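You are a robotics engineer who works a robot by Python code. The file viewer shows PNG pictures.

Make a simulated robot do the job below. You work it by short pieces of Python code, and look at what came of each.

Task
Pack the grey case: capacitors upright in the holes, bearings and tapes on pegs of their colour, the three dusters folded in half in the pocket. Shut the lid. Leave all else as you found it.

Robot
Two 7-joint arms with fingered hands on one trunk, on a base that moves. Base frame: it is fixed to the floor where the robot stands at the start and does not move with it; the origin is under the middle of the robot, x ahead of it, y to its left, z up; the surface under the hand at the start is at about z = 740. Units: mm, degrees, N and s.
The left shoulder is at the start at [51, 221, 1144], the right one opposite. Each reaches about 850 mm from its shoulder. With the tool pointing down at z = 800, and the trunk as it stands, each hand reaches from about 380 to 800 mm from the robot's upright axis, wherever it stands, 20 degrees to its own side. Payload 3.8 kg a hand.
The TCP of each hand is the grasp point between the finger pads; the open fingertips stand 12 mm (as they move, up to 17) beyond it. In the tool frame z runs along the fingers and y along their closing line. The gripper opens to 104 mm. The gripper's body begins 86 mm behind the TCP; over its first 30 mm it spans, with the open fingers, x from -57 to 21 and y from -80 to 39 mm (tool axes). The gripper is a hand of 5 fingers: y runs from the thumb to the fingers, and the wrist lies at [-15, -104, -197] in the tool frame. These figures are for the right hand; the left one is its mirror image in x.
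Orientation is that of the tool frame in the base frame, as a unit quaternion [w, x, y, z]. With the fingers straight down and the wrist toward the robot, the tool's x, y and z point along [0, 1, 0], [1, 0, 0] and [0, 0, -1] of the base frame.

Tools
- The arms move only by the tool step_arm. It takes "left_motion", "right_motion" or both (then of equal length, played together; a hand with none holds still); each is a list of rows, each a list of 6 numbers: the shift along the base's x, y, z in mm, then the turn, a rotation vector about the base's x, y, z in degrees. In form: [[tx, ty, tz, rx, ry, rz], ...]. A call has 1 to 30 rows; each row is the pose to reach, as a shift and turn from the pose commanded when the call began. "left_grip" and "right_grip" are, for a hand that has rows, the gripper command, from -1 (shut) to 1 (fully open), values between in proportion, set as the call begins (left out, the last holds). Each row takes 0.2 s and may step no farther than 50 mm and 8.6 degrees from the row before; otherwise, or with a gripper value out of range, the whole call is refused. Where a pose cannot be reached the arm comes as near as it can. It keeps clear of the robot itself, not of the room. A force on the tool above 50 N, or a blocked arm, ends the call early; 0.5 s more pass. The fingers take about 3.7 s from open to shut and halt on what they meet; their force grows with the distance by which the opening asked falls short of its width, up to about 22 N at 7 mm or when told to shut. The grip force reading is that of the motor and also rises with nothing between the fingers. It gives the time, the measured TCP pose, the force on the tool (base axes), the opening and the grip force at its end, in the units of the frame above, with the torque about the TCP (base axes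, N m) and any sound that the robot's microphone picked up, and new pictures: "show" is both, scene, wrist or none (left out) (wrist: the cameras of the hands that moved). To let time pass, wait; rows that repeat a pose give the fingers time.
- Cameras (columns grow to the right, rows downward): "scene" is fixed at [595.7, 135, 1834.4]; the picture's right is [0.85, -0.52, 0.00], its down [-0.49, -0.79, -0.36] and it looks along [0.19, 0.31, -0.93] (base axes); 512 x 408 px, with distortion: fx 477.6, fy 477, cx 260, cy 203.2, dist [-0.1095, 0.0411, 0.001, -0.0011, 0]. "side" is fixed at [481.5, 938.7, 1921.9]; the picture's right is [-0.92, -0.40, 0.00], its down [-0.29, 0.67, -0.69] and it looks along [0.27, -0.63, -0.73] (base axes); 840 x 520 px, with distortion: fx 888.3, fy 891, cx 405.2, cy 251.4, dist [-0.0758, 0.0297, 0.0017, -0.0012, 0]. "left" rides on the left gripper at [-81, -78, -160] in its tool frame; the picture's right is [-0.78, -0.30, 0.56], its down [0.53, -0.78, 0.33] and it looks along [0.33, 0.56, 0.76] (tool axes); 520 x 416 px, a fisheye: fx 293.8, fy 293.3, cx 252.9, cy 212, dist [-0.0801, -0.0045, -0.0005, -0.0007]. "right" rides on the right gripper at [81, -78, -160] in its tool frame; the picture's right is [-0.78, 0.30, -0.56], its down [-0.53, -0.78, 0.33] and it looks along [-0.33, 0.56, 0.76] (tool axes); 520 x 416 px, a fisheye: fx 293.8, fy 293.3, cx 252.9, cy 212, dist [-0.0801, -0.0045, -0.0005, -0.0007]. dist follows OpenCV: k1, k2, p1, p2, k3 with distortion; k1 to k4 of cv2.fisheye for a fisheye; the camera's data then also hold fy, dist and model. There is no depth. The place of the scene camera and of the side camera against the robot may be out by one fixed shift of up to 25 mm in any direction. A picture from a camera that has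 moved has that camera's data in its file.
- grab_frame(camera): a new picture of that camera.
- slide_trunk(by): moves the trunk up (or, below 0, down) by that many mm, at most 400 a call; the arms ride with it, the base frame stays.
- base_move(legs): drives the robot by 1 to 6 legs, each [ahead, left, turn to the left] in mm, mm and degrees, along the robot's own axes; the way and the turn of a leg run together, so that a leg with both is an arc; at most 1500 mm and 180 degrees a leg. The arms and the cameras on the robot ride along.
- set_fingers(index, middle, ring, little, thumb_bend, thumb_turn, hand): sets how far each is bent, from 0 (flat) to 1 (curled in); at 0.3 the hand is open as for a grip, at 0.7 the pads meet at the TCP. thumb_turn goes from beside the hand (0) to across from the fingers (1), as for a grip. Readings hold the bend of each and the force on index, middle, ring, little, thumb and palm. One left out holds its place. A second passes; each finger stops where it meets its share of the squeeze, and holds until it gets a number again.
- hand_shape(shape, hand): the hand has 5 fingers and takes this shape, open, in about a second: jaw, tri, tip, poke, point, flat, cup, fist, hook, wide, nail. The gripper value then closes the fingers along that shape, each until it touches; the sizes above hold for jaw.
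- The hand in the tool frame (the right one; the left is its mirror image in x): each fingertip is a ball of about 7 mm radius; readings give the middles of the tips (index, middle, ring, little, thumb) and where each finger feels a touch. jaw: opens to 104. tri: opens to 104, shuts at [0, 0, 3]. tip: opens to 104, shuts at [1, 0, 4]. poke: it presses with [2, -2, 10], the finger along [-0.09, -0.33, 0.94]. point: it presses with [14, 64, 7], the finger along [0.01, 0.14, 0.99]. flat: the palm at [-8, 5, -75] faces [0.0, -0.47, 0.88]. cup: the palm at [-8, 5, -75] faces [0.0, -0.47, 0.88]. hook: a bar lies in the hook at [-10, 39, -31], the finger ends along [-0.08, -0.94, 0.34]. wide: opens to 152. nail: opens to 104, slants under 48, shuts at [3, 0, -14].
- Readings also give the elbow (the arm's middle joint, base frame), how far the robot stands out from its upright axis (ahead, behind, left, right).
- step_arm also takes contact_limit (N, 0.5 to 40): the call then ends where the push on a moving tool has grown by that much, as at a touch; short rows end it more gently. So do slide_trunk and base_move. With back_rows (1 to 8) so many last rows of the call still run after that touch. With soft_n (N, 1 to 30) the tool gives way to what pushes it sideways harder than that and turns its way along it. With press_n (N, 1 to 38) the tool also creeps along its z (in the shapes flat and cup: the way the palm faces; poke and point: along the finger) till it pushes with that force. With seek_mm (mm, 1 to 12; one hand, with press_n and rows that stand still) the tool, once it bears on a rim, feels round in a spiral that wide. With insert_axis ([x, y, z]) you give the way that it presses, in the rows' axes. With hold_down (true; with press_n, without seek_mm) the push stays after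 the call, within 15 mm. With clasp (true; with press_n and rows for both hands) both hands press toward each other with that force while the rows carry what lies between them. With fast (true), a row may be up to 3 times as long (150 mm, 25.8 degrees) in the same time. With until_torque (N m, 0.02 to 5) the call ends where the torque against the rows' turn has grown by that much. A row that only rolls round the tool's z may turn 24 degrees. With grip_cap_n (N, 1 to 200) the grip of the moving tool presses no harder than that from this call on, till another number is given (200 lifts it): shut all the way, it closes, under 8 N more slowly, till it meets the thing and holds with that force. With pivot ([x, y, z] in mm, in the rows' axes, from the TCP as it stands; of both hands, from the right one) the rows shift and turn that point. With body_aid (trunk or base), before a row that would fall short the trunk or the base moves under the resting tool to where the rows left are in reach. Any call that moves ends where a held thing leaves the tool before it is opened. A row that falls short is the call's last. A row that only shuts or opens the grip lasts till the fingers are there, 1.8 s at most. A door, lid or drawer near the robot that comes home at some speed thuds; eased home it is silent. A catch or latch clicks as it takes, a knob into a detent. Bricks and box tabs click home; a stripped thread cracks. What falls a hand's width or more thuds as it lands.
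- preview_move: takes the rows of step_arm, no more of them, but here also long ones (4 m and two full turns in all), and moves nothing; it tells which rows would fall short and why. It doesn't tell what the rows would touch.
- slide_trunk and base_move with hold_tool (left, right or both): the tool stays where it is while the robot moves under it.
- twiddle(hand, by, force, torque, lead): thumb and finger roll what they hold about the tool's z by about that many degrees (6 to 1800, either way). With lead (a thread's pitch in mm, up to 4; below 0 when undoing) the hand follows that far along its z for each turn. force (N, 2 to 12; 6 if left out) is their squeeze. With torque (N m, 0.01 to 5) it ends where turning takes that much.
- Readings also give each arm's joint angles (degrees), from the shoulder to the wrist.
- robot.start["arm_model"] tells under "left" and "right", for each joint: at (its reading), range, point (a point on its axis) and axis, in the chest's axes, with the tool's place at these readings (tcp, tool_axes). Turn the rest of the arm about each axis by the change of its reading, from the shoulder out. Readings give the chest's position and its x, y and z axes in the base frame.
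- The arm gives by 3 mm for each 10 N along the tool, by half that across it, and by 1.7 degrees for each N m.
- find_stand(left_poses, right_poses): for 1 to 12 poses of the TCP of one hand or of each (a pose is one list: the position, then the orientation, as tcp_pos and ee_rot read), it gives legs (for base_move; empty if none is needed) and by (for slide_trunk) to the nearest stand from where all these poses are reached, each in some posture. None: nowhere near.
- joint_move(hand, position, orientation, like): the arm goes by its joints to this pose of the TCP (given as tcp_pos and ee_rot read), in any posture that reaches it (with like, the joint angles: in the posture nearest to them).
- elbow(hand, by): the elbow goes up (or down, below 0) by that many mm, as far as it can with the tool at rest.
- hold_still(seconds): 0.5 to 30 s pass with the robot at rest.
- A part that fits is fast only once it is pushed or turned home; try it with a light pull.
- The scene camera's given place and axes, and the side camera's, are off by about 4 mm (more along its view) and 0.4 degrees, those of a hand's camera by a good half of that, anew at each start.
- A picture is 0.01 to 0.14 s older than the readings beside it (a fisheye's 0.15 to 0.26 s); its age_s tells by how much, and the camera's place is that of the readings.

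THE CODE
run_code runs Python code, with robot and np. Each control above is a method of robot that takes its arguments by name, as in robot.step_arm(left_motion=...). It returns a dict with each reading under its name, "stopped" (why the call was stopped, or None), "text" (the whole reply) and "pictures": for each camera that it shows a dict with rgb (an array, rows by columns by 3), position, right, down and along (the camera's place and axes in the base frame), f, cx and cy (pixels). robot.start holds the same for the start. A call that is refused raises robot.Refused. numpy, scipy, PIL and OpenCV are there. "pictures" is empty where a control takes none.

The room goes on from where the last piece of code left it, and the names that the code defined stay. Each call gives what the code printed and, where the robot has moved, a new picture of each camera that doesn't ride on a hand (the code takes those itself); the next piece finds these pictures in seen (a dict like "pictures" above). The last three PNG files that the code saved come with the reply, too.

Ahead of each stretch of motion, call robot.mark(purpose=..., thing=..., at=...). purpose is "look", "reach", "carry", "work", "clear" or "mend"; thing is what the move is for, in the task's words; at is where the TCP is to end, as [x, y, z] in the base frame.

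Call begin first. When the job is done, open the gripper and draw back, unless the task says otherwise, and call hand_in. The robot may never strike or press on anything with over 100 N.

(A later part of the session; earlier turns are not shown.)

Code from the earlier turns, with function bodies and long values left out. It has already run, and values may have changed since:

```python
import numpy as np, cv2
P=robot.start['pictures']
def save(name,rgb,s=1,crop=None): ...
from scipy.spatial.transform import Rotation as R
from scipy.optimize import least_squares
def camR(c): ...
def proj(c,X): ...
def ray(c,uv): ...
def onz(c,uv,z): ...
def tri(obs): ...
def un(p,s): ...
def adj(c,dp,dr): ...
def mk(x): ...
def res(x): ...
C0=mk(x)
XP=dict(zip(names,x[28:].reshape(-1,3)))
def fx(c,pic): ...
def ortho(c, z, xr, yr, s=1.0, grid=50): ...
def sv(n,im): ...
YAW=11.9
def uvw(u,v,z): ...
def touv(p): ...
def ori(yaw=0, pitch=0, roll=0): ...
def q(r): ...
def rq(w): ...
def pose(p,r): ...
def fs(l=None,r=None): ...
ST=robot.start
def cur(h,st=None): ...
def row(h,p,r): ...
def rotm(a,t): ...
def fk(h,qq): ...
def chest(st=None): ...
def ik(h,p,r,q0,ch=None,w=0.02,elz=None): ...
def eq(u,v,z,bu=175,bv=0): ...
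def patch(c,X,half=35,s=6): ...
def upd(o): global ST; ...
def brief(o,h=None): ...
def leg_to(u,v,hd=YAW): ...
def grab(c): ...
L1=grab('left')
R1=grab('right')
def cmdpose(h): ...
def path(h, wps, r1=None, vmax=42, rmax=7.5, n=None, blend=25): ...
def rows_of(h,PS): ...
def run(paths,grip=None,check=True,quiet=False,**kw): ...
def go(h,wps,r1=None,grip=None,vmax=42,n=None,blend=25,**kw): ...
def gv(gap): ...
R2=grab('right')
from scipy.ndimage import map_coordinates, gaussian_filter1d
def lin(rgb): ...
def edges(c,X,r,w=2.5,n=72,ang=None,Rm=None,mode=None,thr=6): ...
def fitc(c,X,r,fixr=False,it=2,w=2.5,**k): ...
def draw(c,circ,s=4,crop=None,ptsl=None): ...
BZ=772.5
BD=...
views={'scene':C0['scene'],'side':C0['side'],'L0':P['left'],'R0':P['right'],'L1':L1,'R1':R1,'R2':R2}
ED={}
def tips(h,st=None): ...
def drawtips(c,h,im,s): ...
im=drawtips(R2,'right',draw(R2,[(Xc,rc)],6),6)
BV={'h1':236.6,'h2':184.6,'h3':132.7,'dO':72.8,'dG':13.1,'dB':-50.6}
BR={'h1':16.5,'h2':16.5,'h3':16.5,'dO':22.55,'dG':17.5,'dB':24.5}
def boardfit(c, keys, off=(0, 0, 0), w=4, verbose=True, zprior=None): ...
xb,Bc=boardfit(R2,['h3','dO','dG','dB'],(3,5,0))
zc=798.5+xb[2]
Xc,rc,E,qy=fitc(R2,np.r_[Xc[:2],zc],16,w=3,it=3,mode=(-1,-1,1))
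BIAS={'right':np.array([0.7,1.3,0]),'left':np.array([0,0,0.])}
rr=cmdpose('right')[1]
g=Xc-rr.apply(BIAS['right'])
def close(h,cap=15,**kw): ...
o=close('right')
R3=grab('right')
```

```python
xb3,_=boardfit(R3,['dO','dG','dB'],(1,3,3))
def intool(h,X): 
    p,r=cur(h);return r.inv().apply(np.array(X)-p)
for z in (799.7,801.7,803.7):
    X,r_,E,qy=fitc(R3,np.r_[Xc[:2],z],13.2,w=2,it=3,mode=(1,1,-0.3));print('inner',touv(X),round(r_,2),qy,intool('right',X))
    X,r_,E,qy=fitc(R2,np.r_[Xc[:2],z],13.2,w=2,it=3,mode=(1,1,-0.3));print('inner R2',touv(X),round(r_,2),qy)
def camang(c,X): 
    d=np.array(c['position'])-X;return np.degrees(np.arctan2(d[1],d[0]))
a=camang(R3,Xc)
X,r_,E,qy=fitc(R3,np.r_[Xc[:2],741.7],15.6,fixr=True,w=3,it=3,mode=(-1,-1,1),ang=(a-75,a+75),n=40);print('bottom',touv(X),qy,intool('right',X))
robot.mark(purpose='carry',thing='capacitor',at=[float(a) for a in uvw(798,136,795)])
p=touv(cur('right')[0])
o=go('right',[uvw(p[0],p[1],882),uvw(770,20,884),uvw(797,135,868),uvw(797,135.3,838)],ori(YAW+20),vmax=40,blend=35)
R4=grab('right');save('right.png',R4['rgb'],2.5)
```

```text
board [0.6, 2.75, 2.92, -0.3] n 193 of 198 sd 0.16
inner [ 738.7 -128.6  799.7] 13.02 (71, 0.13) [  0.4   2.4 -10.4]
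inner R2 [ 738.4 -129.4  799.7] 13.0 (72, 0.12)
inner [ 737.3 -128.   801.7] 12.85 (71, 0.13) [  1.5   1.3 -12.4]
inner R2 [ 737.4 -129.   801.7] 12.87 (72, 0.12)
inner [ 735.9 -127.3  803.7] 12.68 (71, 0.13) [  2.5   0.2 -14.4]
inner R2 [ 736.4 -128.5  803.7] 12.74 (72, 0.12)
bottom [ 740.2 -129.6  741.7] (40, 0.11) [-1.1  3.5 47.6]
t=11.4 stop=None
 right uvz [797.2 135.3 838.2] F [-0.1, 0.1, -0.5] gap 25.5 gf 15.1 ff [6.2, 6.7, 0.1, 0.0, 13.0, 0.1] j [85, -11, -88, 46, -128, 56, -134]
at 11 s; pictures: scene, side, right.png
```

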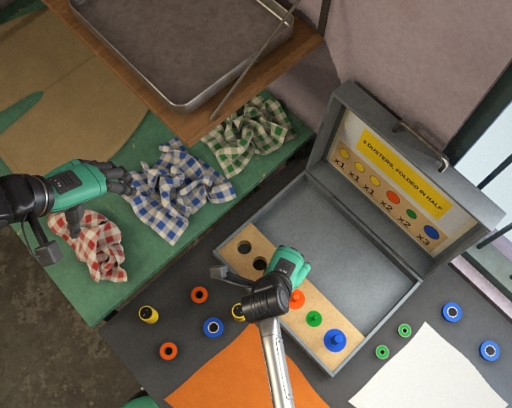

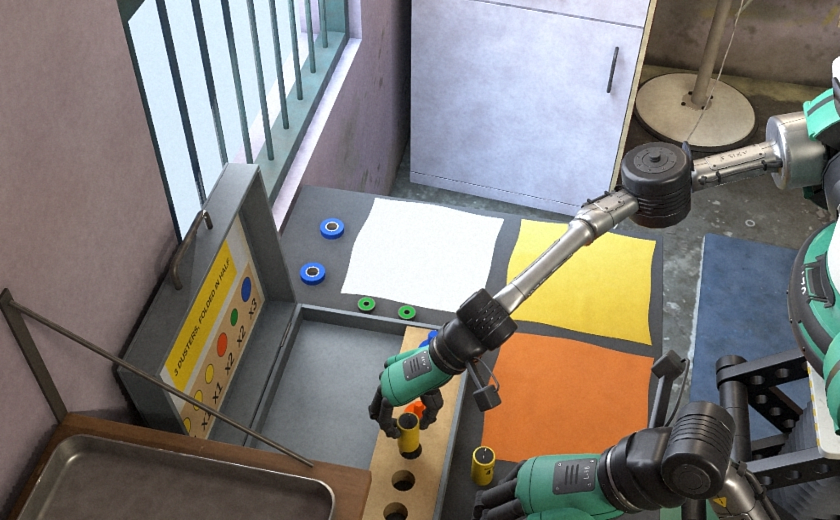

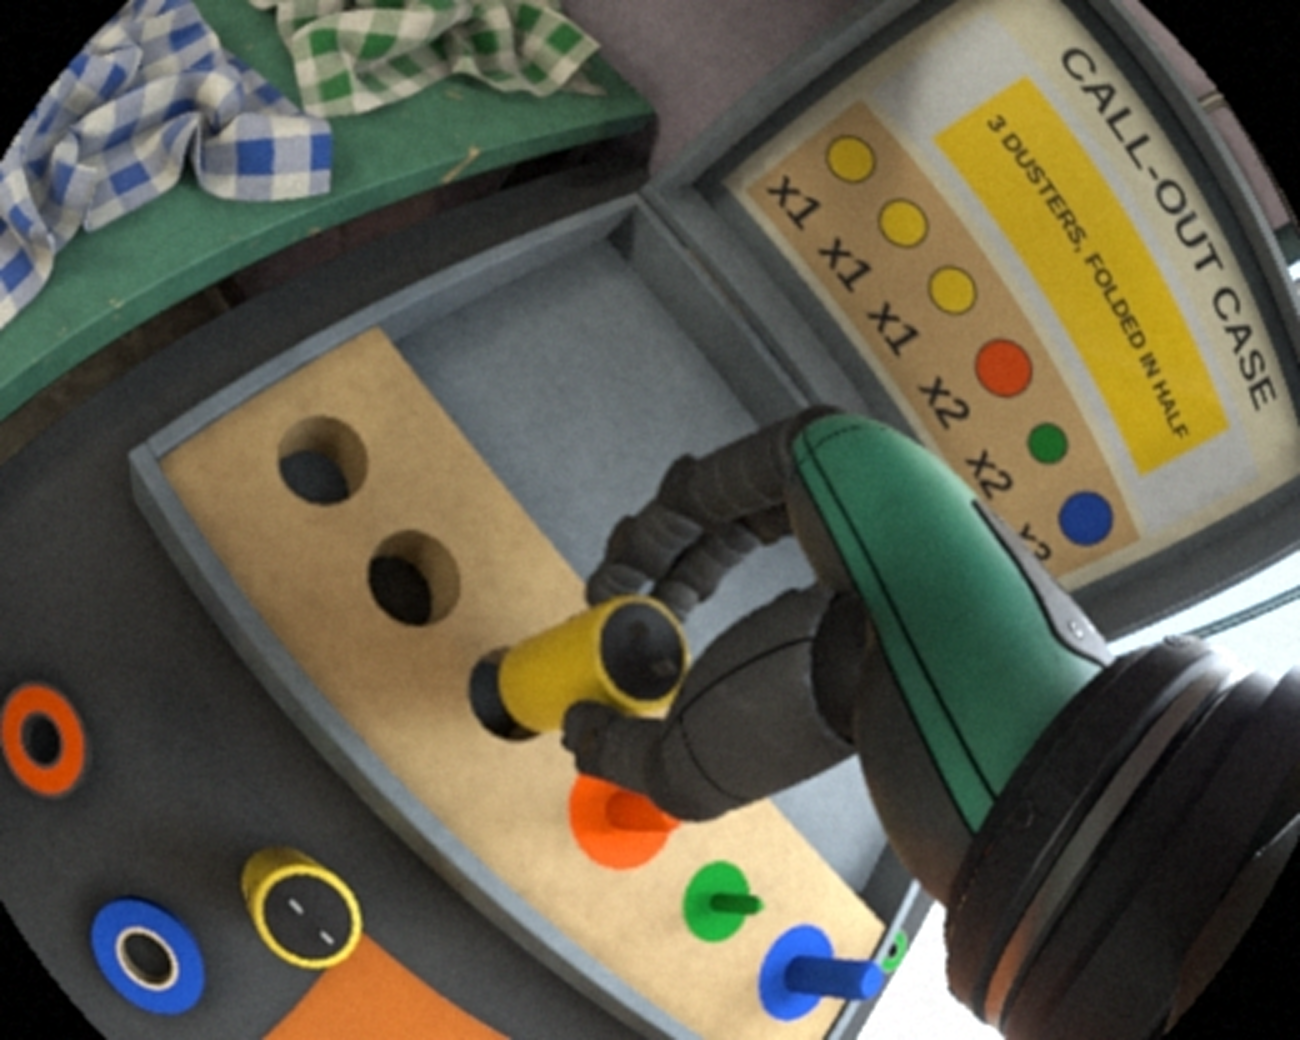

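```python
a=camang(R2,Xc)
for r0,fr in((15.6,True),(15.6,False)):
    X,r_,E,qy=fitc(R2,np.r_[Xc[:2],741.7],r0,fixr=fr,w=3,it=3,mode=(-1,-1,1),ang=(a-85,a+85),n=50);print('R2 bottom',touv(X),r_,qy)
xb4,B4=boardfit(R4,['h1','h2','dG','dB'],(1,3,3))
p,rr=cur('right')
Xt=p+rr.apply([1.5,1.3,-12.4]);Xb=p+rr.apply([-1.1,3.5,47.6])
X,r_,E,qy=fitc(R4,Xt,12.85,w=2,it=3,mode=(1,1,-0.3));print('top',touv(X),r_,qy,intool('right',X))
a=camang(R4,Xb)
X2,r_,E,qy=fitc(R4,Xb,15.6,fixr=True,w=3,it=3,mode=(-1,-1,1),ang=(a-75,a+75),n=40);print('bottom',touv(X2),qy,intool('right',X2))
a=camang(R4,B4['h3'])
X3,r_,E,qy=fitc(R4,B4['h3'],16.5,fixr=True,w=2,it=3,ang=(a-85,a+85),n=40);print('hole',touv(X3),touv(B4['h3']),qy)
sv('a.png',draw(R4,[(X,15.6),(X2,15.6),(X3,16.5)],8,(170,220,290,310)))
sv('b.png',draw(R2,[(Xc,15.6),(np.r_[Xc[:2],741.7],15.6)],8,(160,230,250,310)))
```

```text
R2 bottom [ 739.8 -129.4  741.7] 15.6 (50, 0.18)
R2 bottom [ 739.8 -129.3  741.7] 15.640053975760017 (49, 0.17)
board [1.62, 4.86, -1.54, -0.12] n 250 of 280 sd 0.26
top [797.4 137.3 850.6] 12.774099582463176 (72, 0.13) [  1.8   0.8 -12.4]
bottom [799.8 136.4 790.6] (35, 0.15) [ 0.   3.  47.6]
hole [798.4 137.5 771. ] [798.7 137.6 771. ] (40, 0.1)
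at 11 s; pictures: a.png, b.png
```

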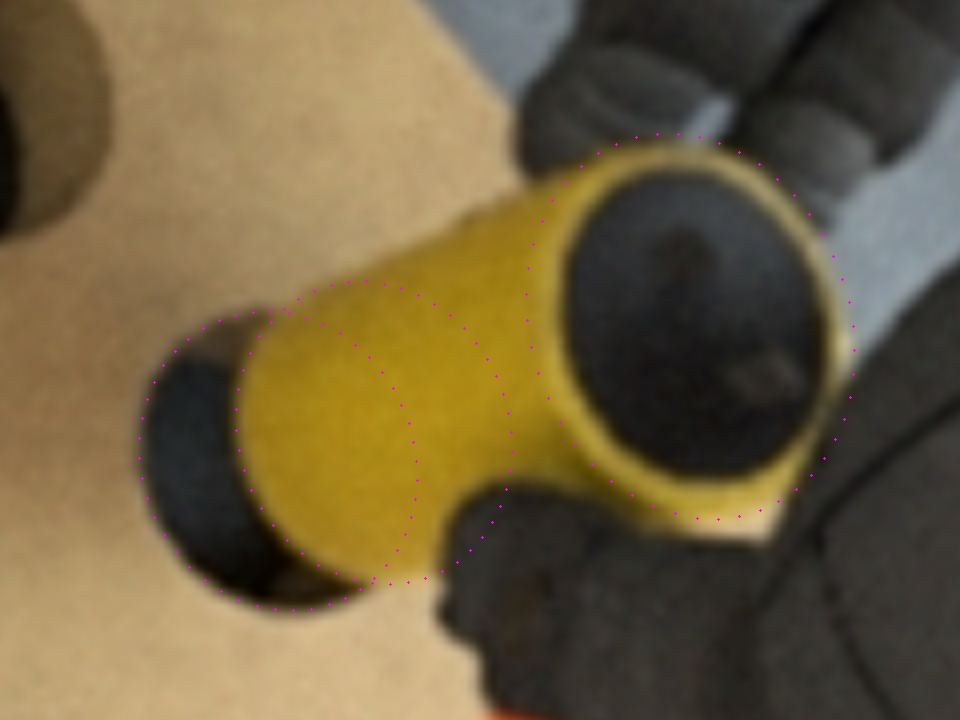

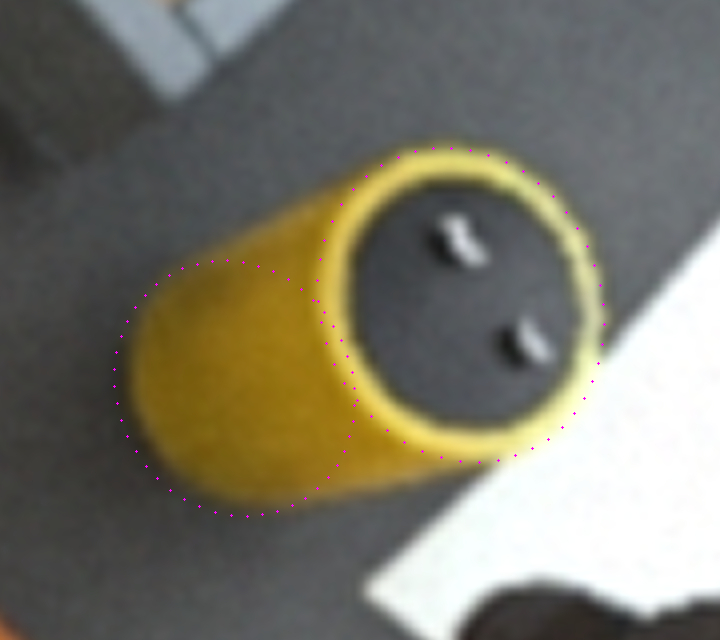

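```python
def board6(c,keys,off=(0,0,0),w=4,verbose=True,piv=None,sig=0.4):
    # board pose in the picture's told frame: offset at the pivot + small rotation
    vm=np.mean([BV[k] for k in keys]) if piv is None else BV[piv];c0=uvw(797,vm,BZ)
    x=np.r_[np.array(off,float),0,0,0]
    def camof(x):
        Rm=R.from_rotvec(np.radians(x[3:])).as_matrix();d=dict(c)
        d['position']=c0+Rm.T@(np.array(c['position'])-c0-uvw(*x[:3]))
        for k in('right','down','along'): d[k]=Rm.T@np.array(c[k])
        return d
    for it in range(3):
        cc=camof(x);Es={}
        for k in keys:
            E=edges(cc,uvw(797,BV[k],BZ),BR[k],w=w if it==0 else 1.8)
            if len(E)>12: Es[k]=E
        def f(x):
            cc=camof(x)
            r=[np.linalg.norm((onz(cc,E,BZ)-uvw(797,BV[k],BZ))[:,:2],axis=1)-BR[k] for k,E in Es.items()]
            r.append(np.r_[0.35*x[3:]/sig,0.06*(x[2]-off[2])])
            return np.concatenate(r)
        s=least_squares(f,x,loss='cauchy',f_scale=0.35);x=s.x
    if verbose: print('board6',np.round(x,2).tolist(),'n',int((np.abs(s.fun)<0.6).sum()),'of',len(s.fun),'sd %.2f'%np.std(s.fun[np.abs(s.fun)<0.6]))
    Rm=R.from_rotvec(np.radians(x[3:]))
    return x,{k:c0+uvw(*x[:3])+Rm.apply(uvw(797,BV[k],BZ)-c0) for k in BV}
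x,B=board6(R4,['h1','h2','h3','dO','dG','dB'],(1,4,0),piv='h3');print(touv(B['h3']))
x,B=board6(R2,['h1','h2','h3','dO','dG','dB'],(1,4,2),piv='dB')
x,B=board6(R3,['h2','h3','dO','dG','dB'],(1,4,2),piv='dB')
x,B=board6(R1,['h1','h2','h3','dO','dG','dB'],(3,3,1),piv='dB')
x,B=board6(L1,['h1','h2','h3','dO','dG','dB'],(0,0,0),piv='h1')
```

```text
board6 [1.18, 4.71, -0.45, 0.68, -0.75, 0.11] n 356 of 372 sd 0.20
[798.2 137.4 772.1]
board6 [0.75, 3.33, 2.89, 0.2, -0.7, -0.19] n 390 of 421 sd 0.21
board6 [0.7, 2.89, 2.55, 0.18, -0.64, -0.18] n 299 of 312 sd 0.17
board6 [3.74, 2.88, 0.24, 0.04, 0.02, -0.1] n 431 of 436 sd 0.20
board6 [1.02, -1.35, -2.97, -0.1, -0.31, -0.35] n 405 of 431 sd 0.23
at 11 s; pictures: none, as the robot has not moved
```

```python
p=cmdpose('right')[0]+uvw(-1.2,0.75,0);pu=touv(p)
rr=cmdpose('right')[1]
PS=[(uvw(pu[0],pu[1],z),rr) for z in (828,822,817,810,800,793,789,786)]
o=run({'right':PS},contact_limit=4);print(o['right_torque'])
R5=grab('right');save('right.png',R5['rgb'],5,(130,160,330,360))
```

```text
t=12.9 stop=stopped in row 4 (right hand): the force on the tool changed by as much as was asked; the commanded pose now lies on the row's line, as far along as the tool got
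 right uvz [795.7 136.6 823.3] F [-0.4, -0.3, 0.0] gap 25.3 gf 15.3 ff [6.6, 6.5, 0.0, 0.0, 13.6, 0.0] j [84, -11, -89, 44, -128, 54, -134]
[-0.01, 0.04, 0.01]
at 13 s; pictures: scene, side, right.png
```

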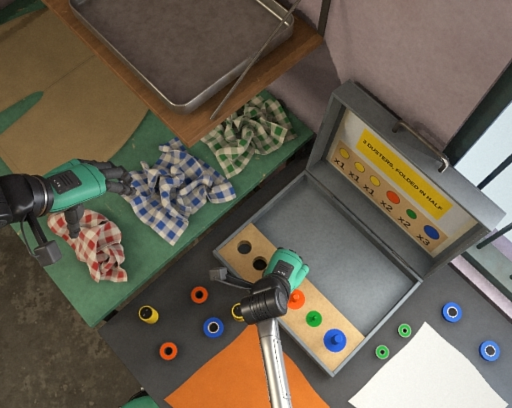

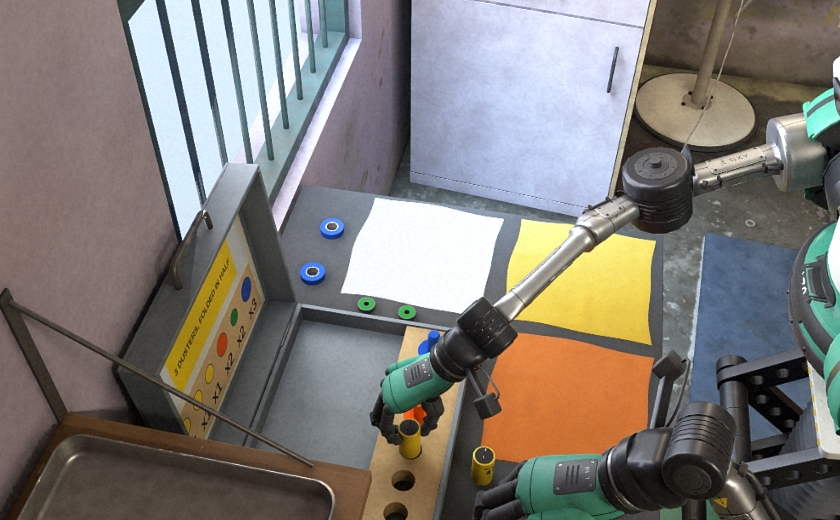

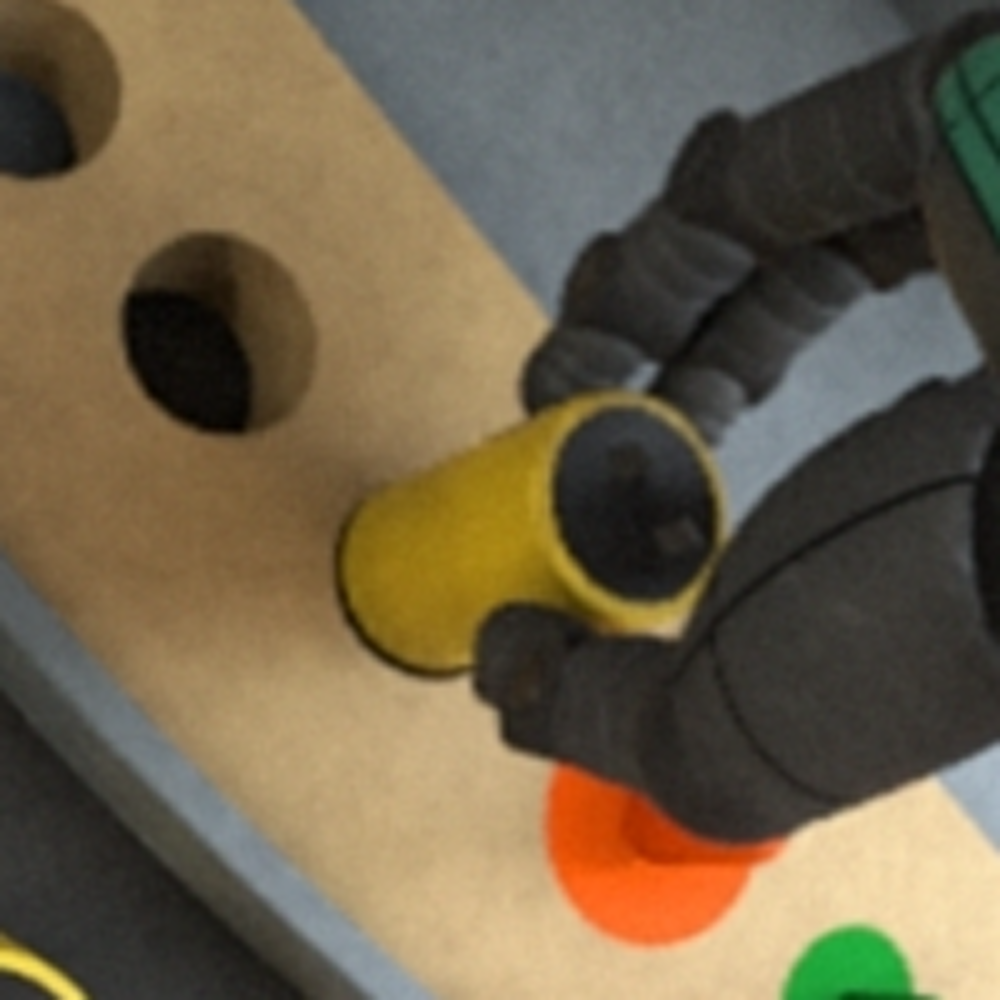

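```python
x,B=board6(R5,['h1','h2','dO','dG','dB'],(1,4,0),piv='h3');print(touv(B['h3']))
p,rr=cur('right')
Xt=p+rr.apply([0.7,1.9,-10.4]);Xb=p+rr.apply([0,3,47.6])
X,r_,E,qy=fitc(R5,Xt,13,w=2,it=3,mode=(1,1,-0.3));print('top',touv(X),r_,qy,intool('right',X))
a=camang(R5,Xb)
X2,r_,E,qy=fitc(R5,Xb,15.6,fixr=True,w=3,it=3,mode=(-1,-1,0.3),ang=(a-75,a+75),n=40);print('bottom',touv(X2),qy,intool('right',X2))
for z in(772,775.7):
    X3,r_,E,qy=fitc(R5,np.r_[B['h3'][:2],z],16.5,fixr=True,w=2.5,it=3,mode=(1,1,1),ang=(a-75,a+75),n=40);print('hole',touv(X3),qy)
S5=grab('side');save('b.png',S5['rgb'],12,(375,400,445,500))
sv('a.png',draw(R5,[(X2,15.6),(X3,16.5)],14,(185,240,255,305)))
```

```text
board6 [0.31, 3.97, 1.03, 0.46, -0.64, 0.04] n 316 of 324 sd 0.20
[797.3 136.7 773.5]
top [797.  137.6 833.7] 12.81300339154082 (72, 0.14) [  0.5   1.6 -10.4]
bottom [797.3 137.5 775.7] (39, 0.09) [ 0.3  2.2 47.6]
hole [797.5 137.1 772. ] (34, 0.21)
hole [796.  137.9 775.7] (36, 0.2)
at 13 s; pictures: b.png, a.png
```

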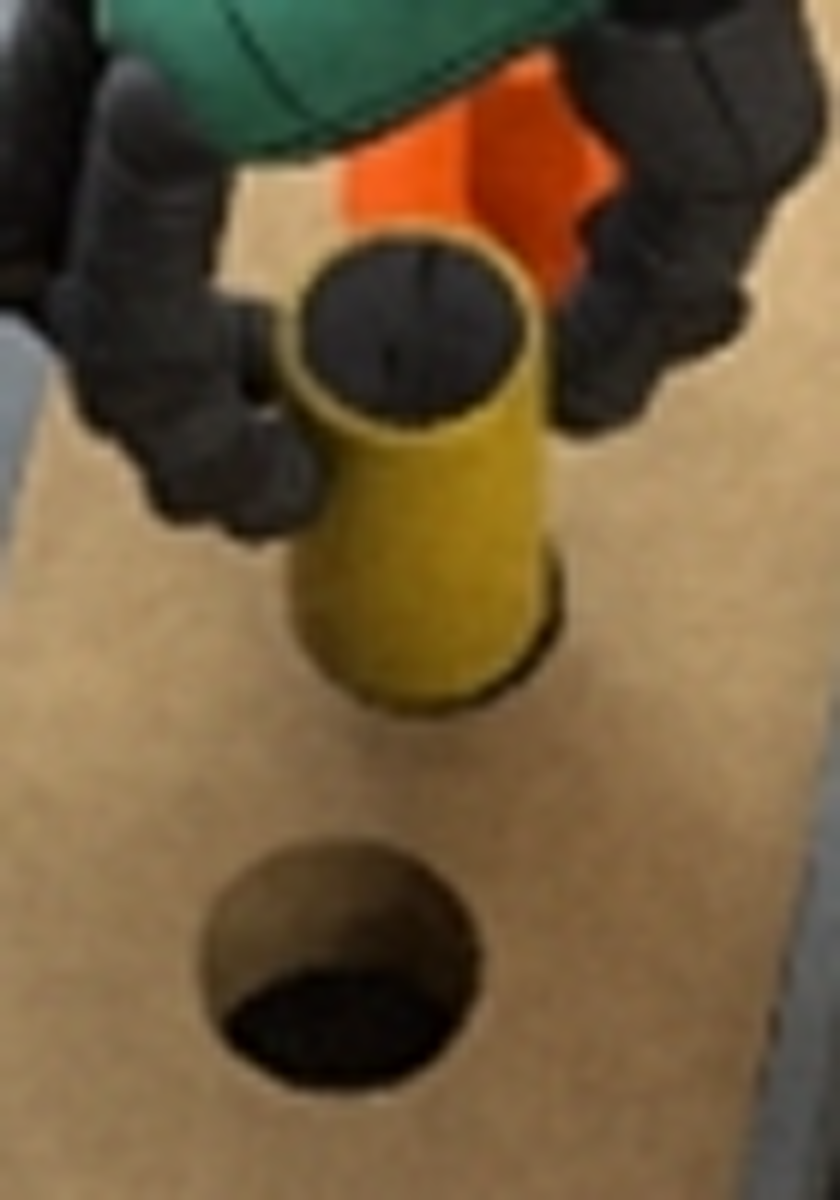

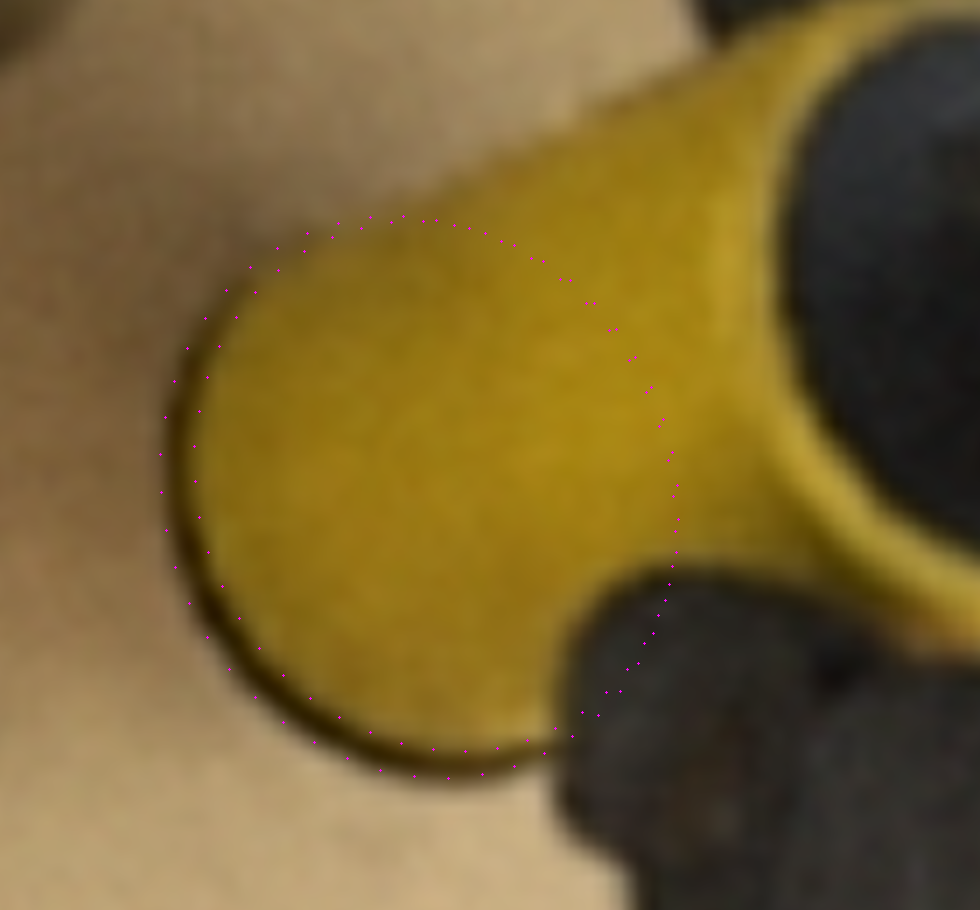

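```python
print(R5['age_s'],R4['age_s'])
pu=touv(cur('right')[0])+[-1.5,0.3,0];rr=cur('right')[1]
PS=[(uvw(pu[0],pu[1],z),rr) for z in (823.5,821,817,810,800,794,790,787)]
o=run({'right':PS},contact_limit=4);print(o['right_torque'])
R6=grab('right');save('right.png',R6['rgb'],5,(130,160,330,360))
```

```text
0.188 0.187
t=15.4 stop=stopped in row 8 (right hand): the force on the tool changed by as much as was asked; the commanded pose now lies on the row's line, as far along as the tool got
 right uvz [794.4 137.  794.4] F [-0.5, -0.1, 1.2] gap 25.3 gf 14.6 ff [6.5, 7.0, 0.0, 0.1, 14.0, 0.0] j [81, -13, -91, 40, -129, 50, -134]
[-0.02, 0.0, 0.0]
at 15 s; pictures: scene, side, right.png
```

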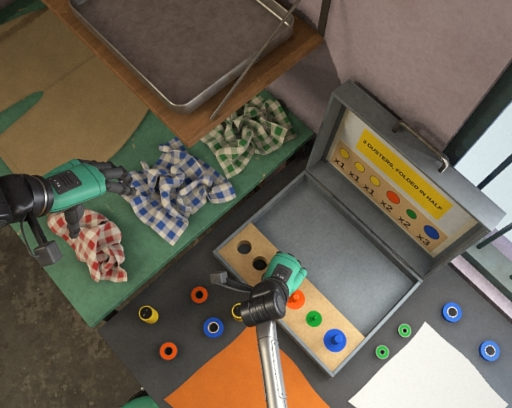

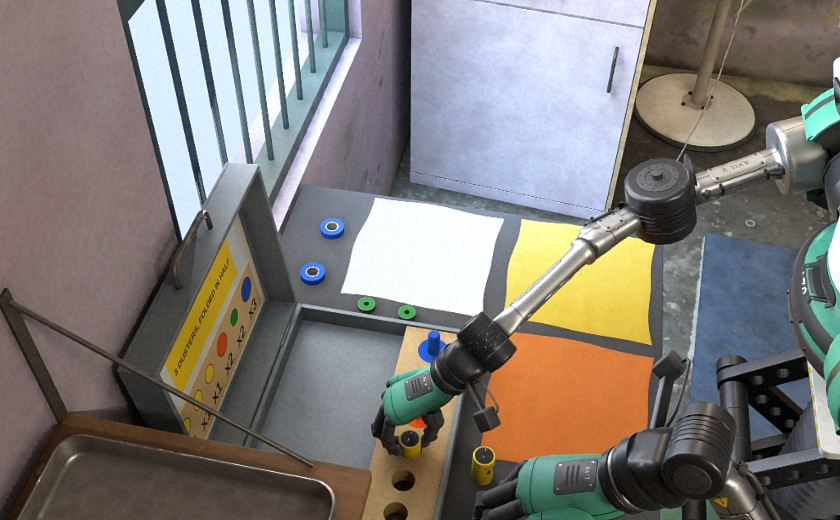

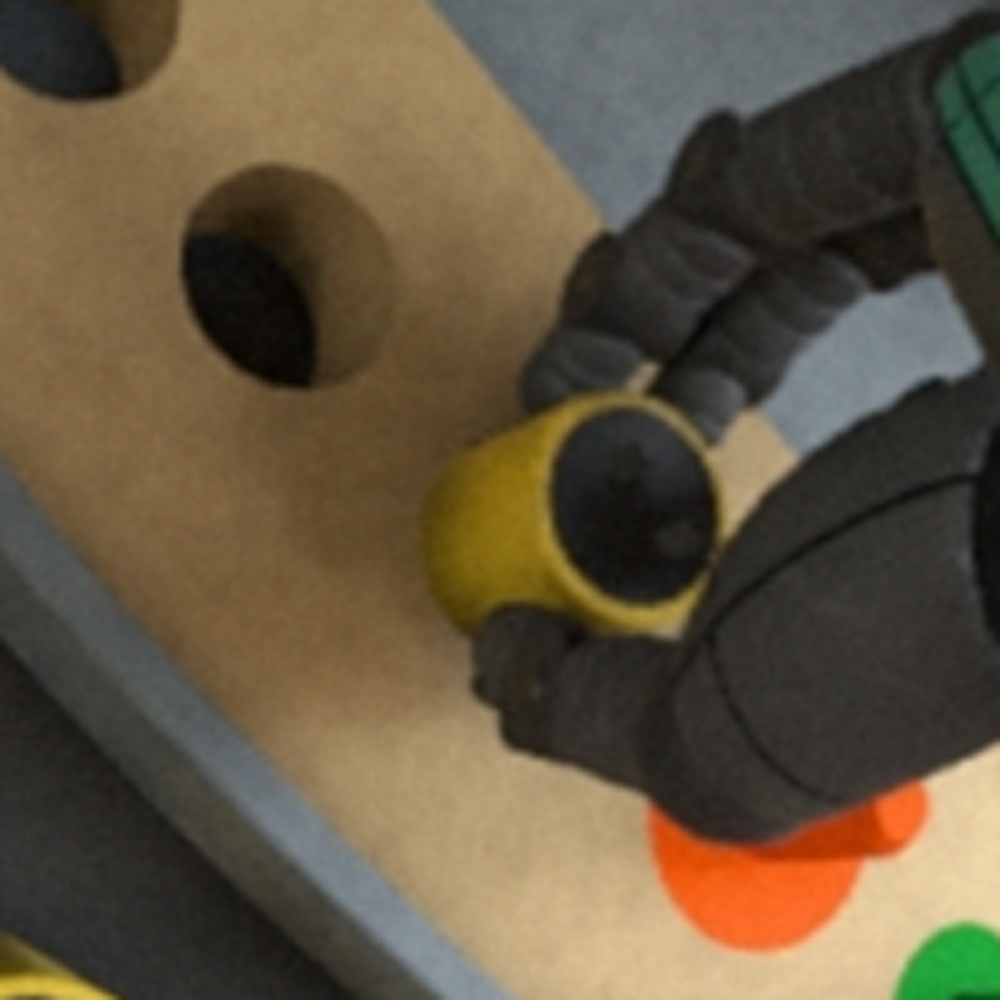

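```python
x,B=board6(R6,['h1','h2','dO','dG','dB'],(0,4,2),piv='h3');print(touv(B['h3']))
p,rr=cur('right')
X,r_,E,qy=fitc(R6,p+rr.apply([0.7,1.9,-10.4]),13,w=2,it=3,mode=(1,1,-0.3));print('top',touv(X),r_,qy,intool('right',X))
robot.mark(purpose='clear',thing='capacitor',at=[float(a) for a in uvw(760,-190,900)])
def release(h,gap):
    return run({h:[cmdpose(h)]},grip=gv(gap),check=False,quiet=True)
release('right',46)
pu=touv(cur('right')[0])
o=go('right',[uvw(pu[0],pu[1],885),uvw(760,-190,900)],ori(YAW+5),grip=gv(50),blend=45)
robot.mark(purpose='reach',thing='capacitor',at=[float(a) for a in uvw(689,135,785)])
o=upd(robot.hand_shape(shape='tri',hand='left'))
o=go('left',[uvw(670,170,900),uvw(688,135,835)],ori(YAW-15),grip=gv(54),blend=45,vmax=38)
print(o['left_fingertips'])
La=grab('left');Lb=grab('left');print(La['age_s'],Lb['age_s'],np.abs(La['rgb'].astype(int)-Lb['rgb']).mean())
save('left.png',Lb['rgb'],2.5)
```

```text
board6 [0.09, 3.67, 0.74, 0.51, -0.85, 0.06] n 302 of 314 sd 0.22
[797.1 136.4 773.2]
top [795.9 137.7 804.8] 13.050987864004151 (72, 0.18) [  0.2   1.5 -10.4]
t=19.6 stop=None
 right uvz [ 759.9 -190.6  900.3] F [-0.2, 0.0, 0.6] gap 49.9 gf 0.1 ff [0.0, 0.0, 0.0, 0.0, 0.1, 0.1] j [89, 50, -86, 103, -126, 65, -124]
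t=23.8 stop=None
 left uvz [687.8 135.4 835.8] F [0.1, 0.1, 0.2] gap 53.4 gf 0.1 ff [0.1, 0.0, 0.0, 0.0, 0.1, 0.1] j [33, 44, -32, 116, 35, -74, 28]
[[-8.6, 34.0, 3.4], [9.2, 33.2, 3.1], [25.3, -6.7, -54.9], [37.5, -7.8, -62.2], [0.1, -35.4, 3.1]]
0.227 0.227 11.287159455128204
at 24 s; pictures: scene, side, left.png
```

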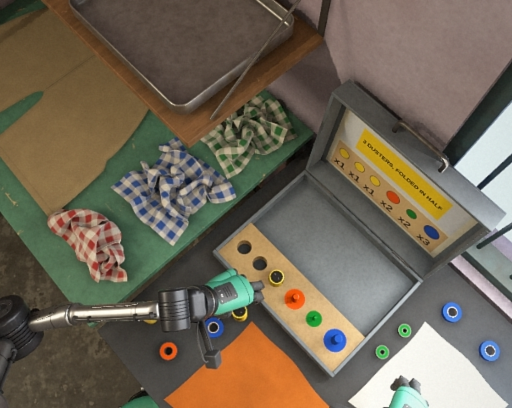

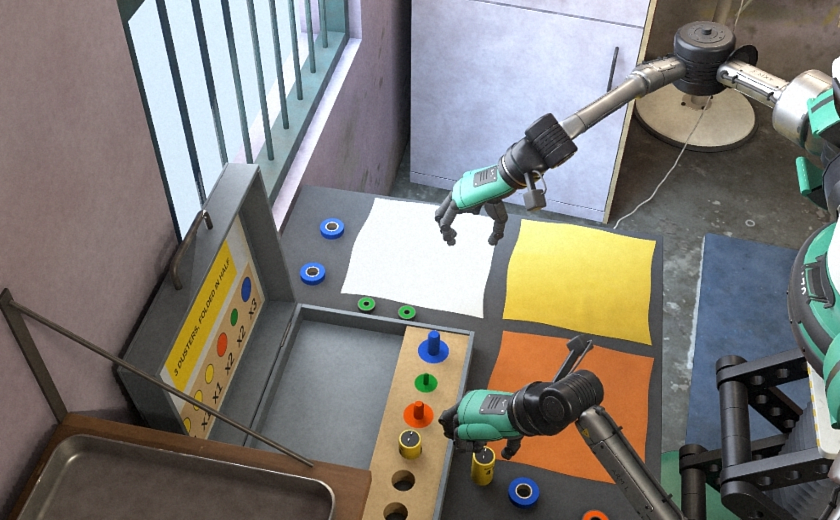

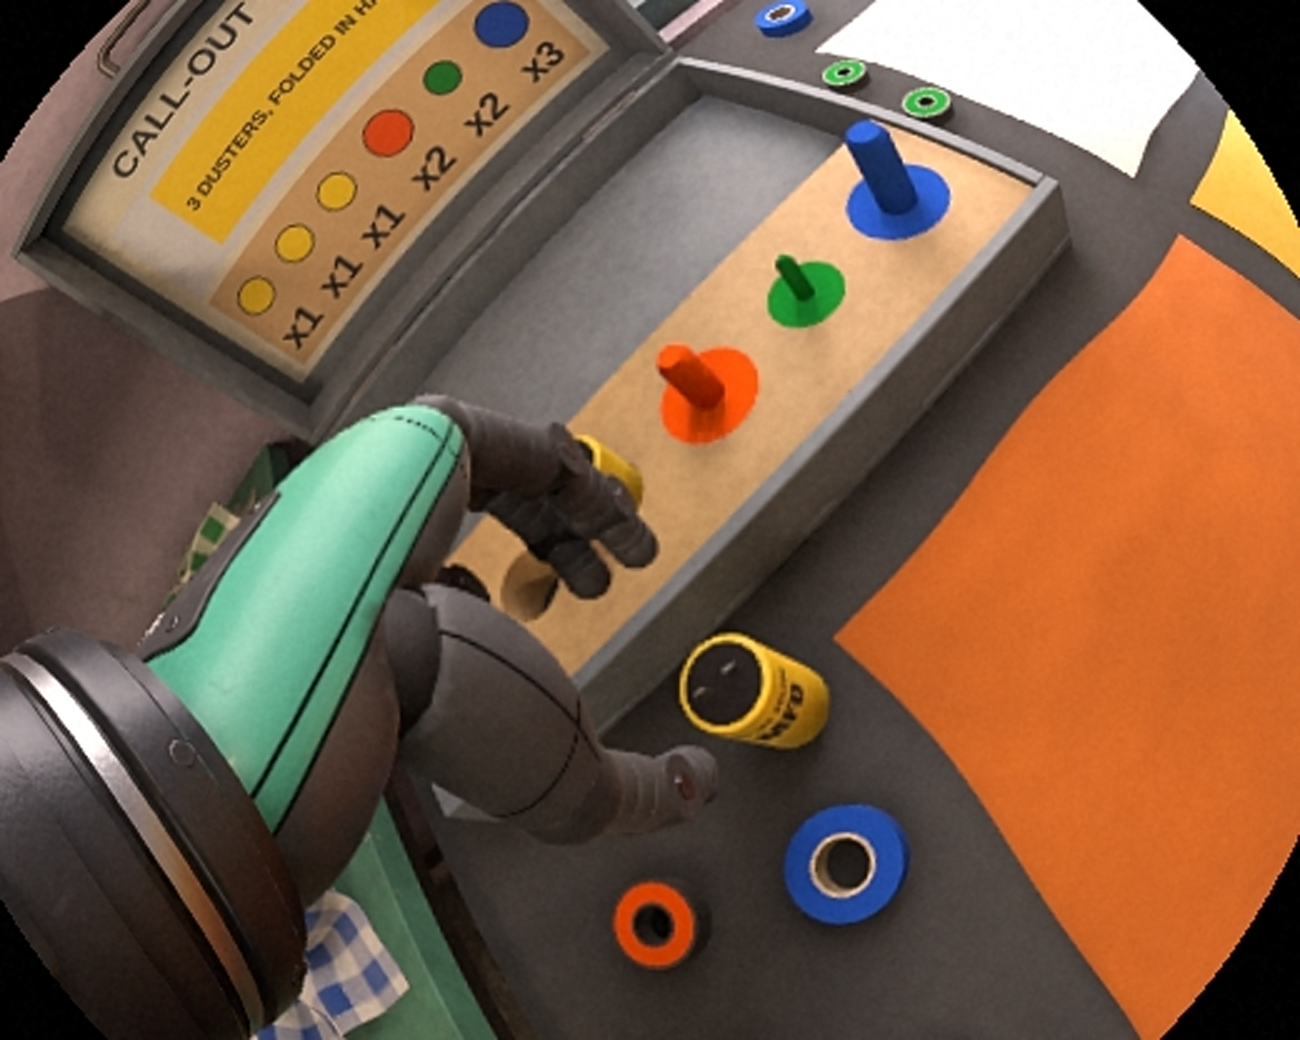

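```python
Lc=grab('left')
for c in(La,Lb,Lc):
    print(c['position'],c['rgb'].mean())
    x,B=board6(c,['dO','dG','dB'],(0,0,-2),piv='dO')
    X,r_,E,qy=fitc(c,uvw(689,135,796.5+x[2]),13,w=4,it=3,mode=(1,1,-0.3));print('top',touv(X),r_,qy,intool('left',X))
for z in(791,794,797):
    X,r_,E,qy=fitc(Lc,uvw(689,135,z),13,w=4,it=3,mode=(1,1,-0.3));print('top',touv(X),r_,qy)
im=drawtips(Lc,'left',draw(Lc,[(X,r_)],6),6);sv('a.png',im[170*6:340*6,190*6:340*6])
```

```text
[562.5 198.6 995.3] 85.24320451183432
board6 [-3.18, -4.14, 1.88, 0.24, -0.55, -0.42] n 197 of 205 sd 0.21
top [686.3 131.  798.4] 13.193439468810375 (72, 0.11) [-4.4 -0.4 37.4]
[562.5 198.6 995.3] 96.48716253698225
board6 [-3.06, -4.13, 1.73, 0.17, -0.52, -0.47] n 198 of 205 sd 0.21
top [686.3 131.  798.2] 13.200027087759786 (72, 0.11) [-4.4 -0.4 37.6]
[562.5 198.6 995.3] 92.42446529832347
board6 [-3.11, -4.13, 1.79, 0.2, -0.55, -0.45] n 198 of 205 sd 0.21
top [686.3 131.  798.3] 13.215209966372424 (72, 0.11) [-4.4 -0.4 37.5]
top [689.8 133.  791. ] 13.691396905205732 (72, 0.11)
top [688.4 132.2 794. ] 13.498294539447167 (72, 0.11)
top [687.  131.4 797. ] 13.296258037642836 (72, 0.11)
at 24 s; pictures: a.png
```

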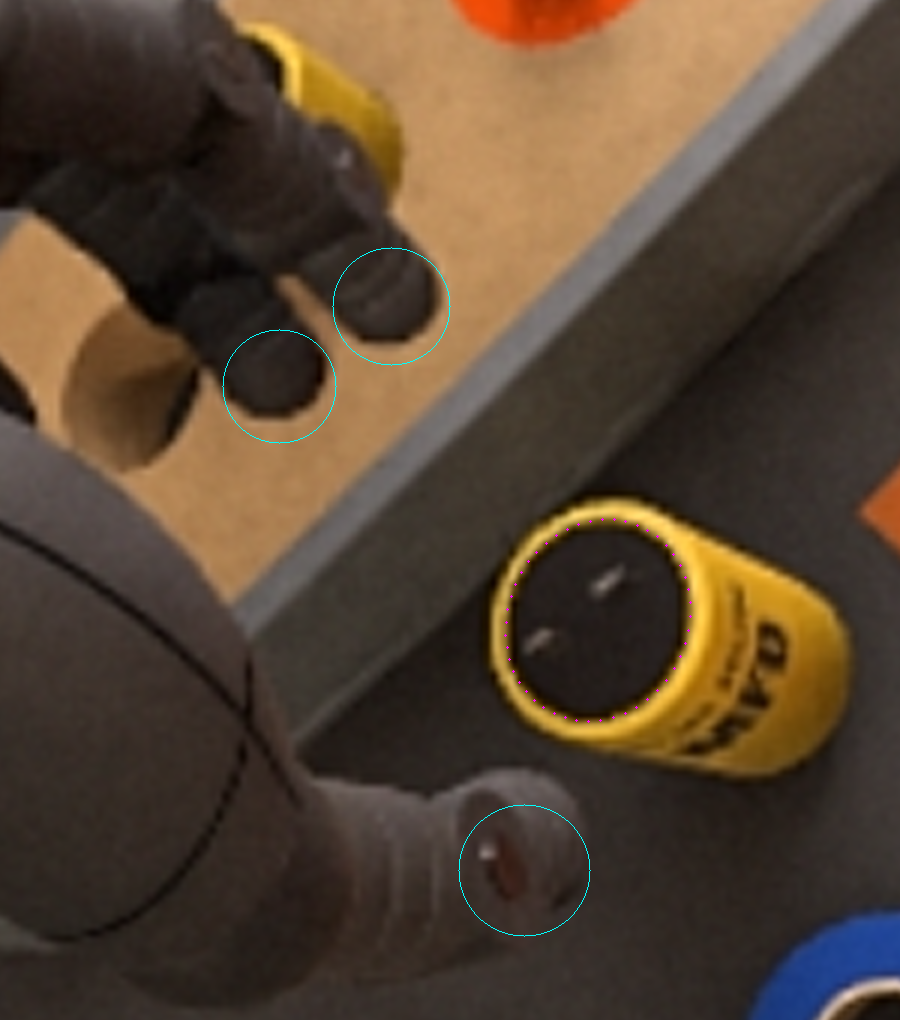

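```python
BIAS['left']=np.array([0.3,1.5,0]);BIAS['right']=np.array([0.4,1.6,0])
rr=cmdpose('left')[1];g=uvw(686.3,131.0,788)-rr.apply(BIAS['left'])
robot.mark(purpose='reach',thing='capacitor',at=[float(a) for a in g])
go('left',[np.r_[g[:2],g[2]+25],g],grip=gv(46),vmax=22)
o=close('left');print(o['left_fingertips'])
L3=grab('left')
x,B=board6(L3,['dO','dG','dB'],(-3,-4,2),piv='dO')
p,rr=cur('left')
X,r_,E,qy=fitc(L3,p+rr.apply([0.3,1.5,-10.4]),13,w=2.5,it=3,mode=(1,1,-0.3));print('top',touv(X),r_,qy,intool('left',X))
a=camang(L3,X)
X2,r_,E,qy=fitc(L3,p+rr.apply([0.3,1.5,47.6]),15.6,fixr=True,w=3,it=3,mode=(-1,-1,0.3),ang=(a-75,a+75),n=40);print('bottom',touv(X2),qy,intool('left',X2))
robot.mark(purpose='carry',thing='capacitor',at=[float(a) for a in uvw(793,181,793)])
pu=touv(p)
o=go('left',[uvw(pu[0],pu[1],856),uvw(792.5,181,856),uvw(792.5,181,830)],vmax=32,blend=25)
L4=grab('left');save('left.png',L4['rgb'],2.5)
```

```text
t=25.1 stop=None
 left uvz [684.5 131.7 789. ] F [0.1, 0.1, -0.2] gap 45.5 gf 0.1 ff [0.0, 0.0, 0.0, 0.0, 0.0, 0.1] j [29, 43, -34, 113, 31, -68, 28]
t=27.0 stop=None
 left uvz [684.7 131.7 788.6] F [-0.1, -0.1, -0.1] gap 23.7 gf 11.5 ff [6.5, 5.0, 0.0, 0.1, 11.0, 0.0] j [29, 43, -34, 113, 31, -68, 28]
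[[-8.6, 18.3, 4.0], [8.6, 19.4, 4.2], [23.4, -6.8, -60.2], [36.1, -8.1, -67.3], [0.5, -21.0, 2.3]]
board6 [-2.82, -5.05, 0.76, 0.12, -0.54, -0.48] n 194 of 201 sd 0.20
top [685.7 129.1 799. ] 13.152712030378968 (72, 0.15) [ -2.3   1.7 -10.4]
bottom [686.9 131.1 741. ] (40, 0.15) [ 0.2  2.2 47.6]
t=29.0 stop=None
 left uvz [792.2 181.1 830.7] F [-0.1, 0.0, -0.3] gap 23.2 gf 15.2 ff [8.4, 6.3, 0.0, 0.1, 14.9, 0.0] j [46, 36, -32, 90, 41, -69, 12]
at 29 s; pictures: scene, side, left.png
```

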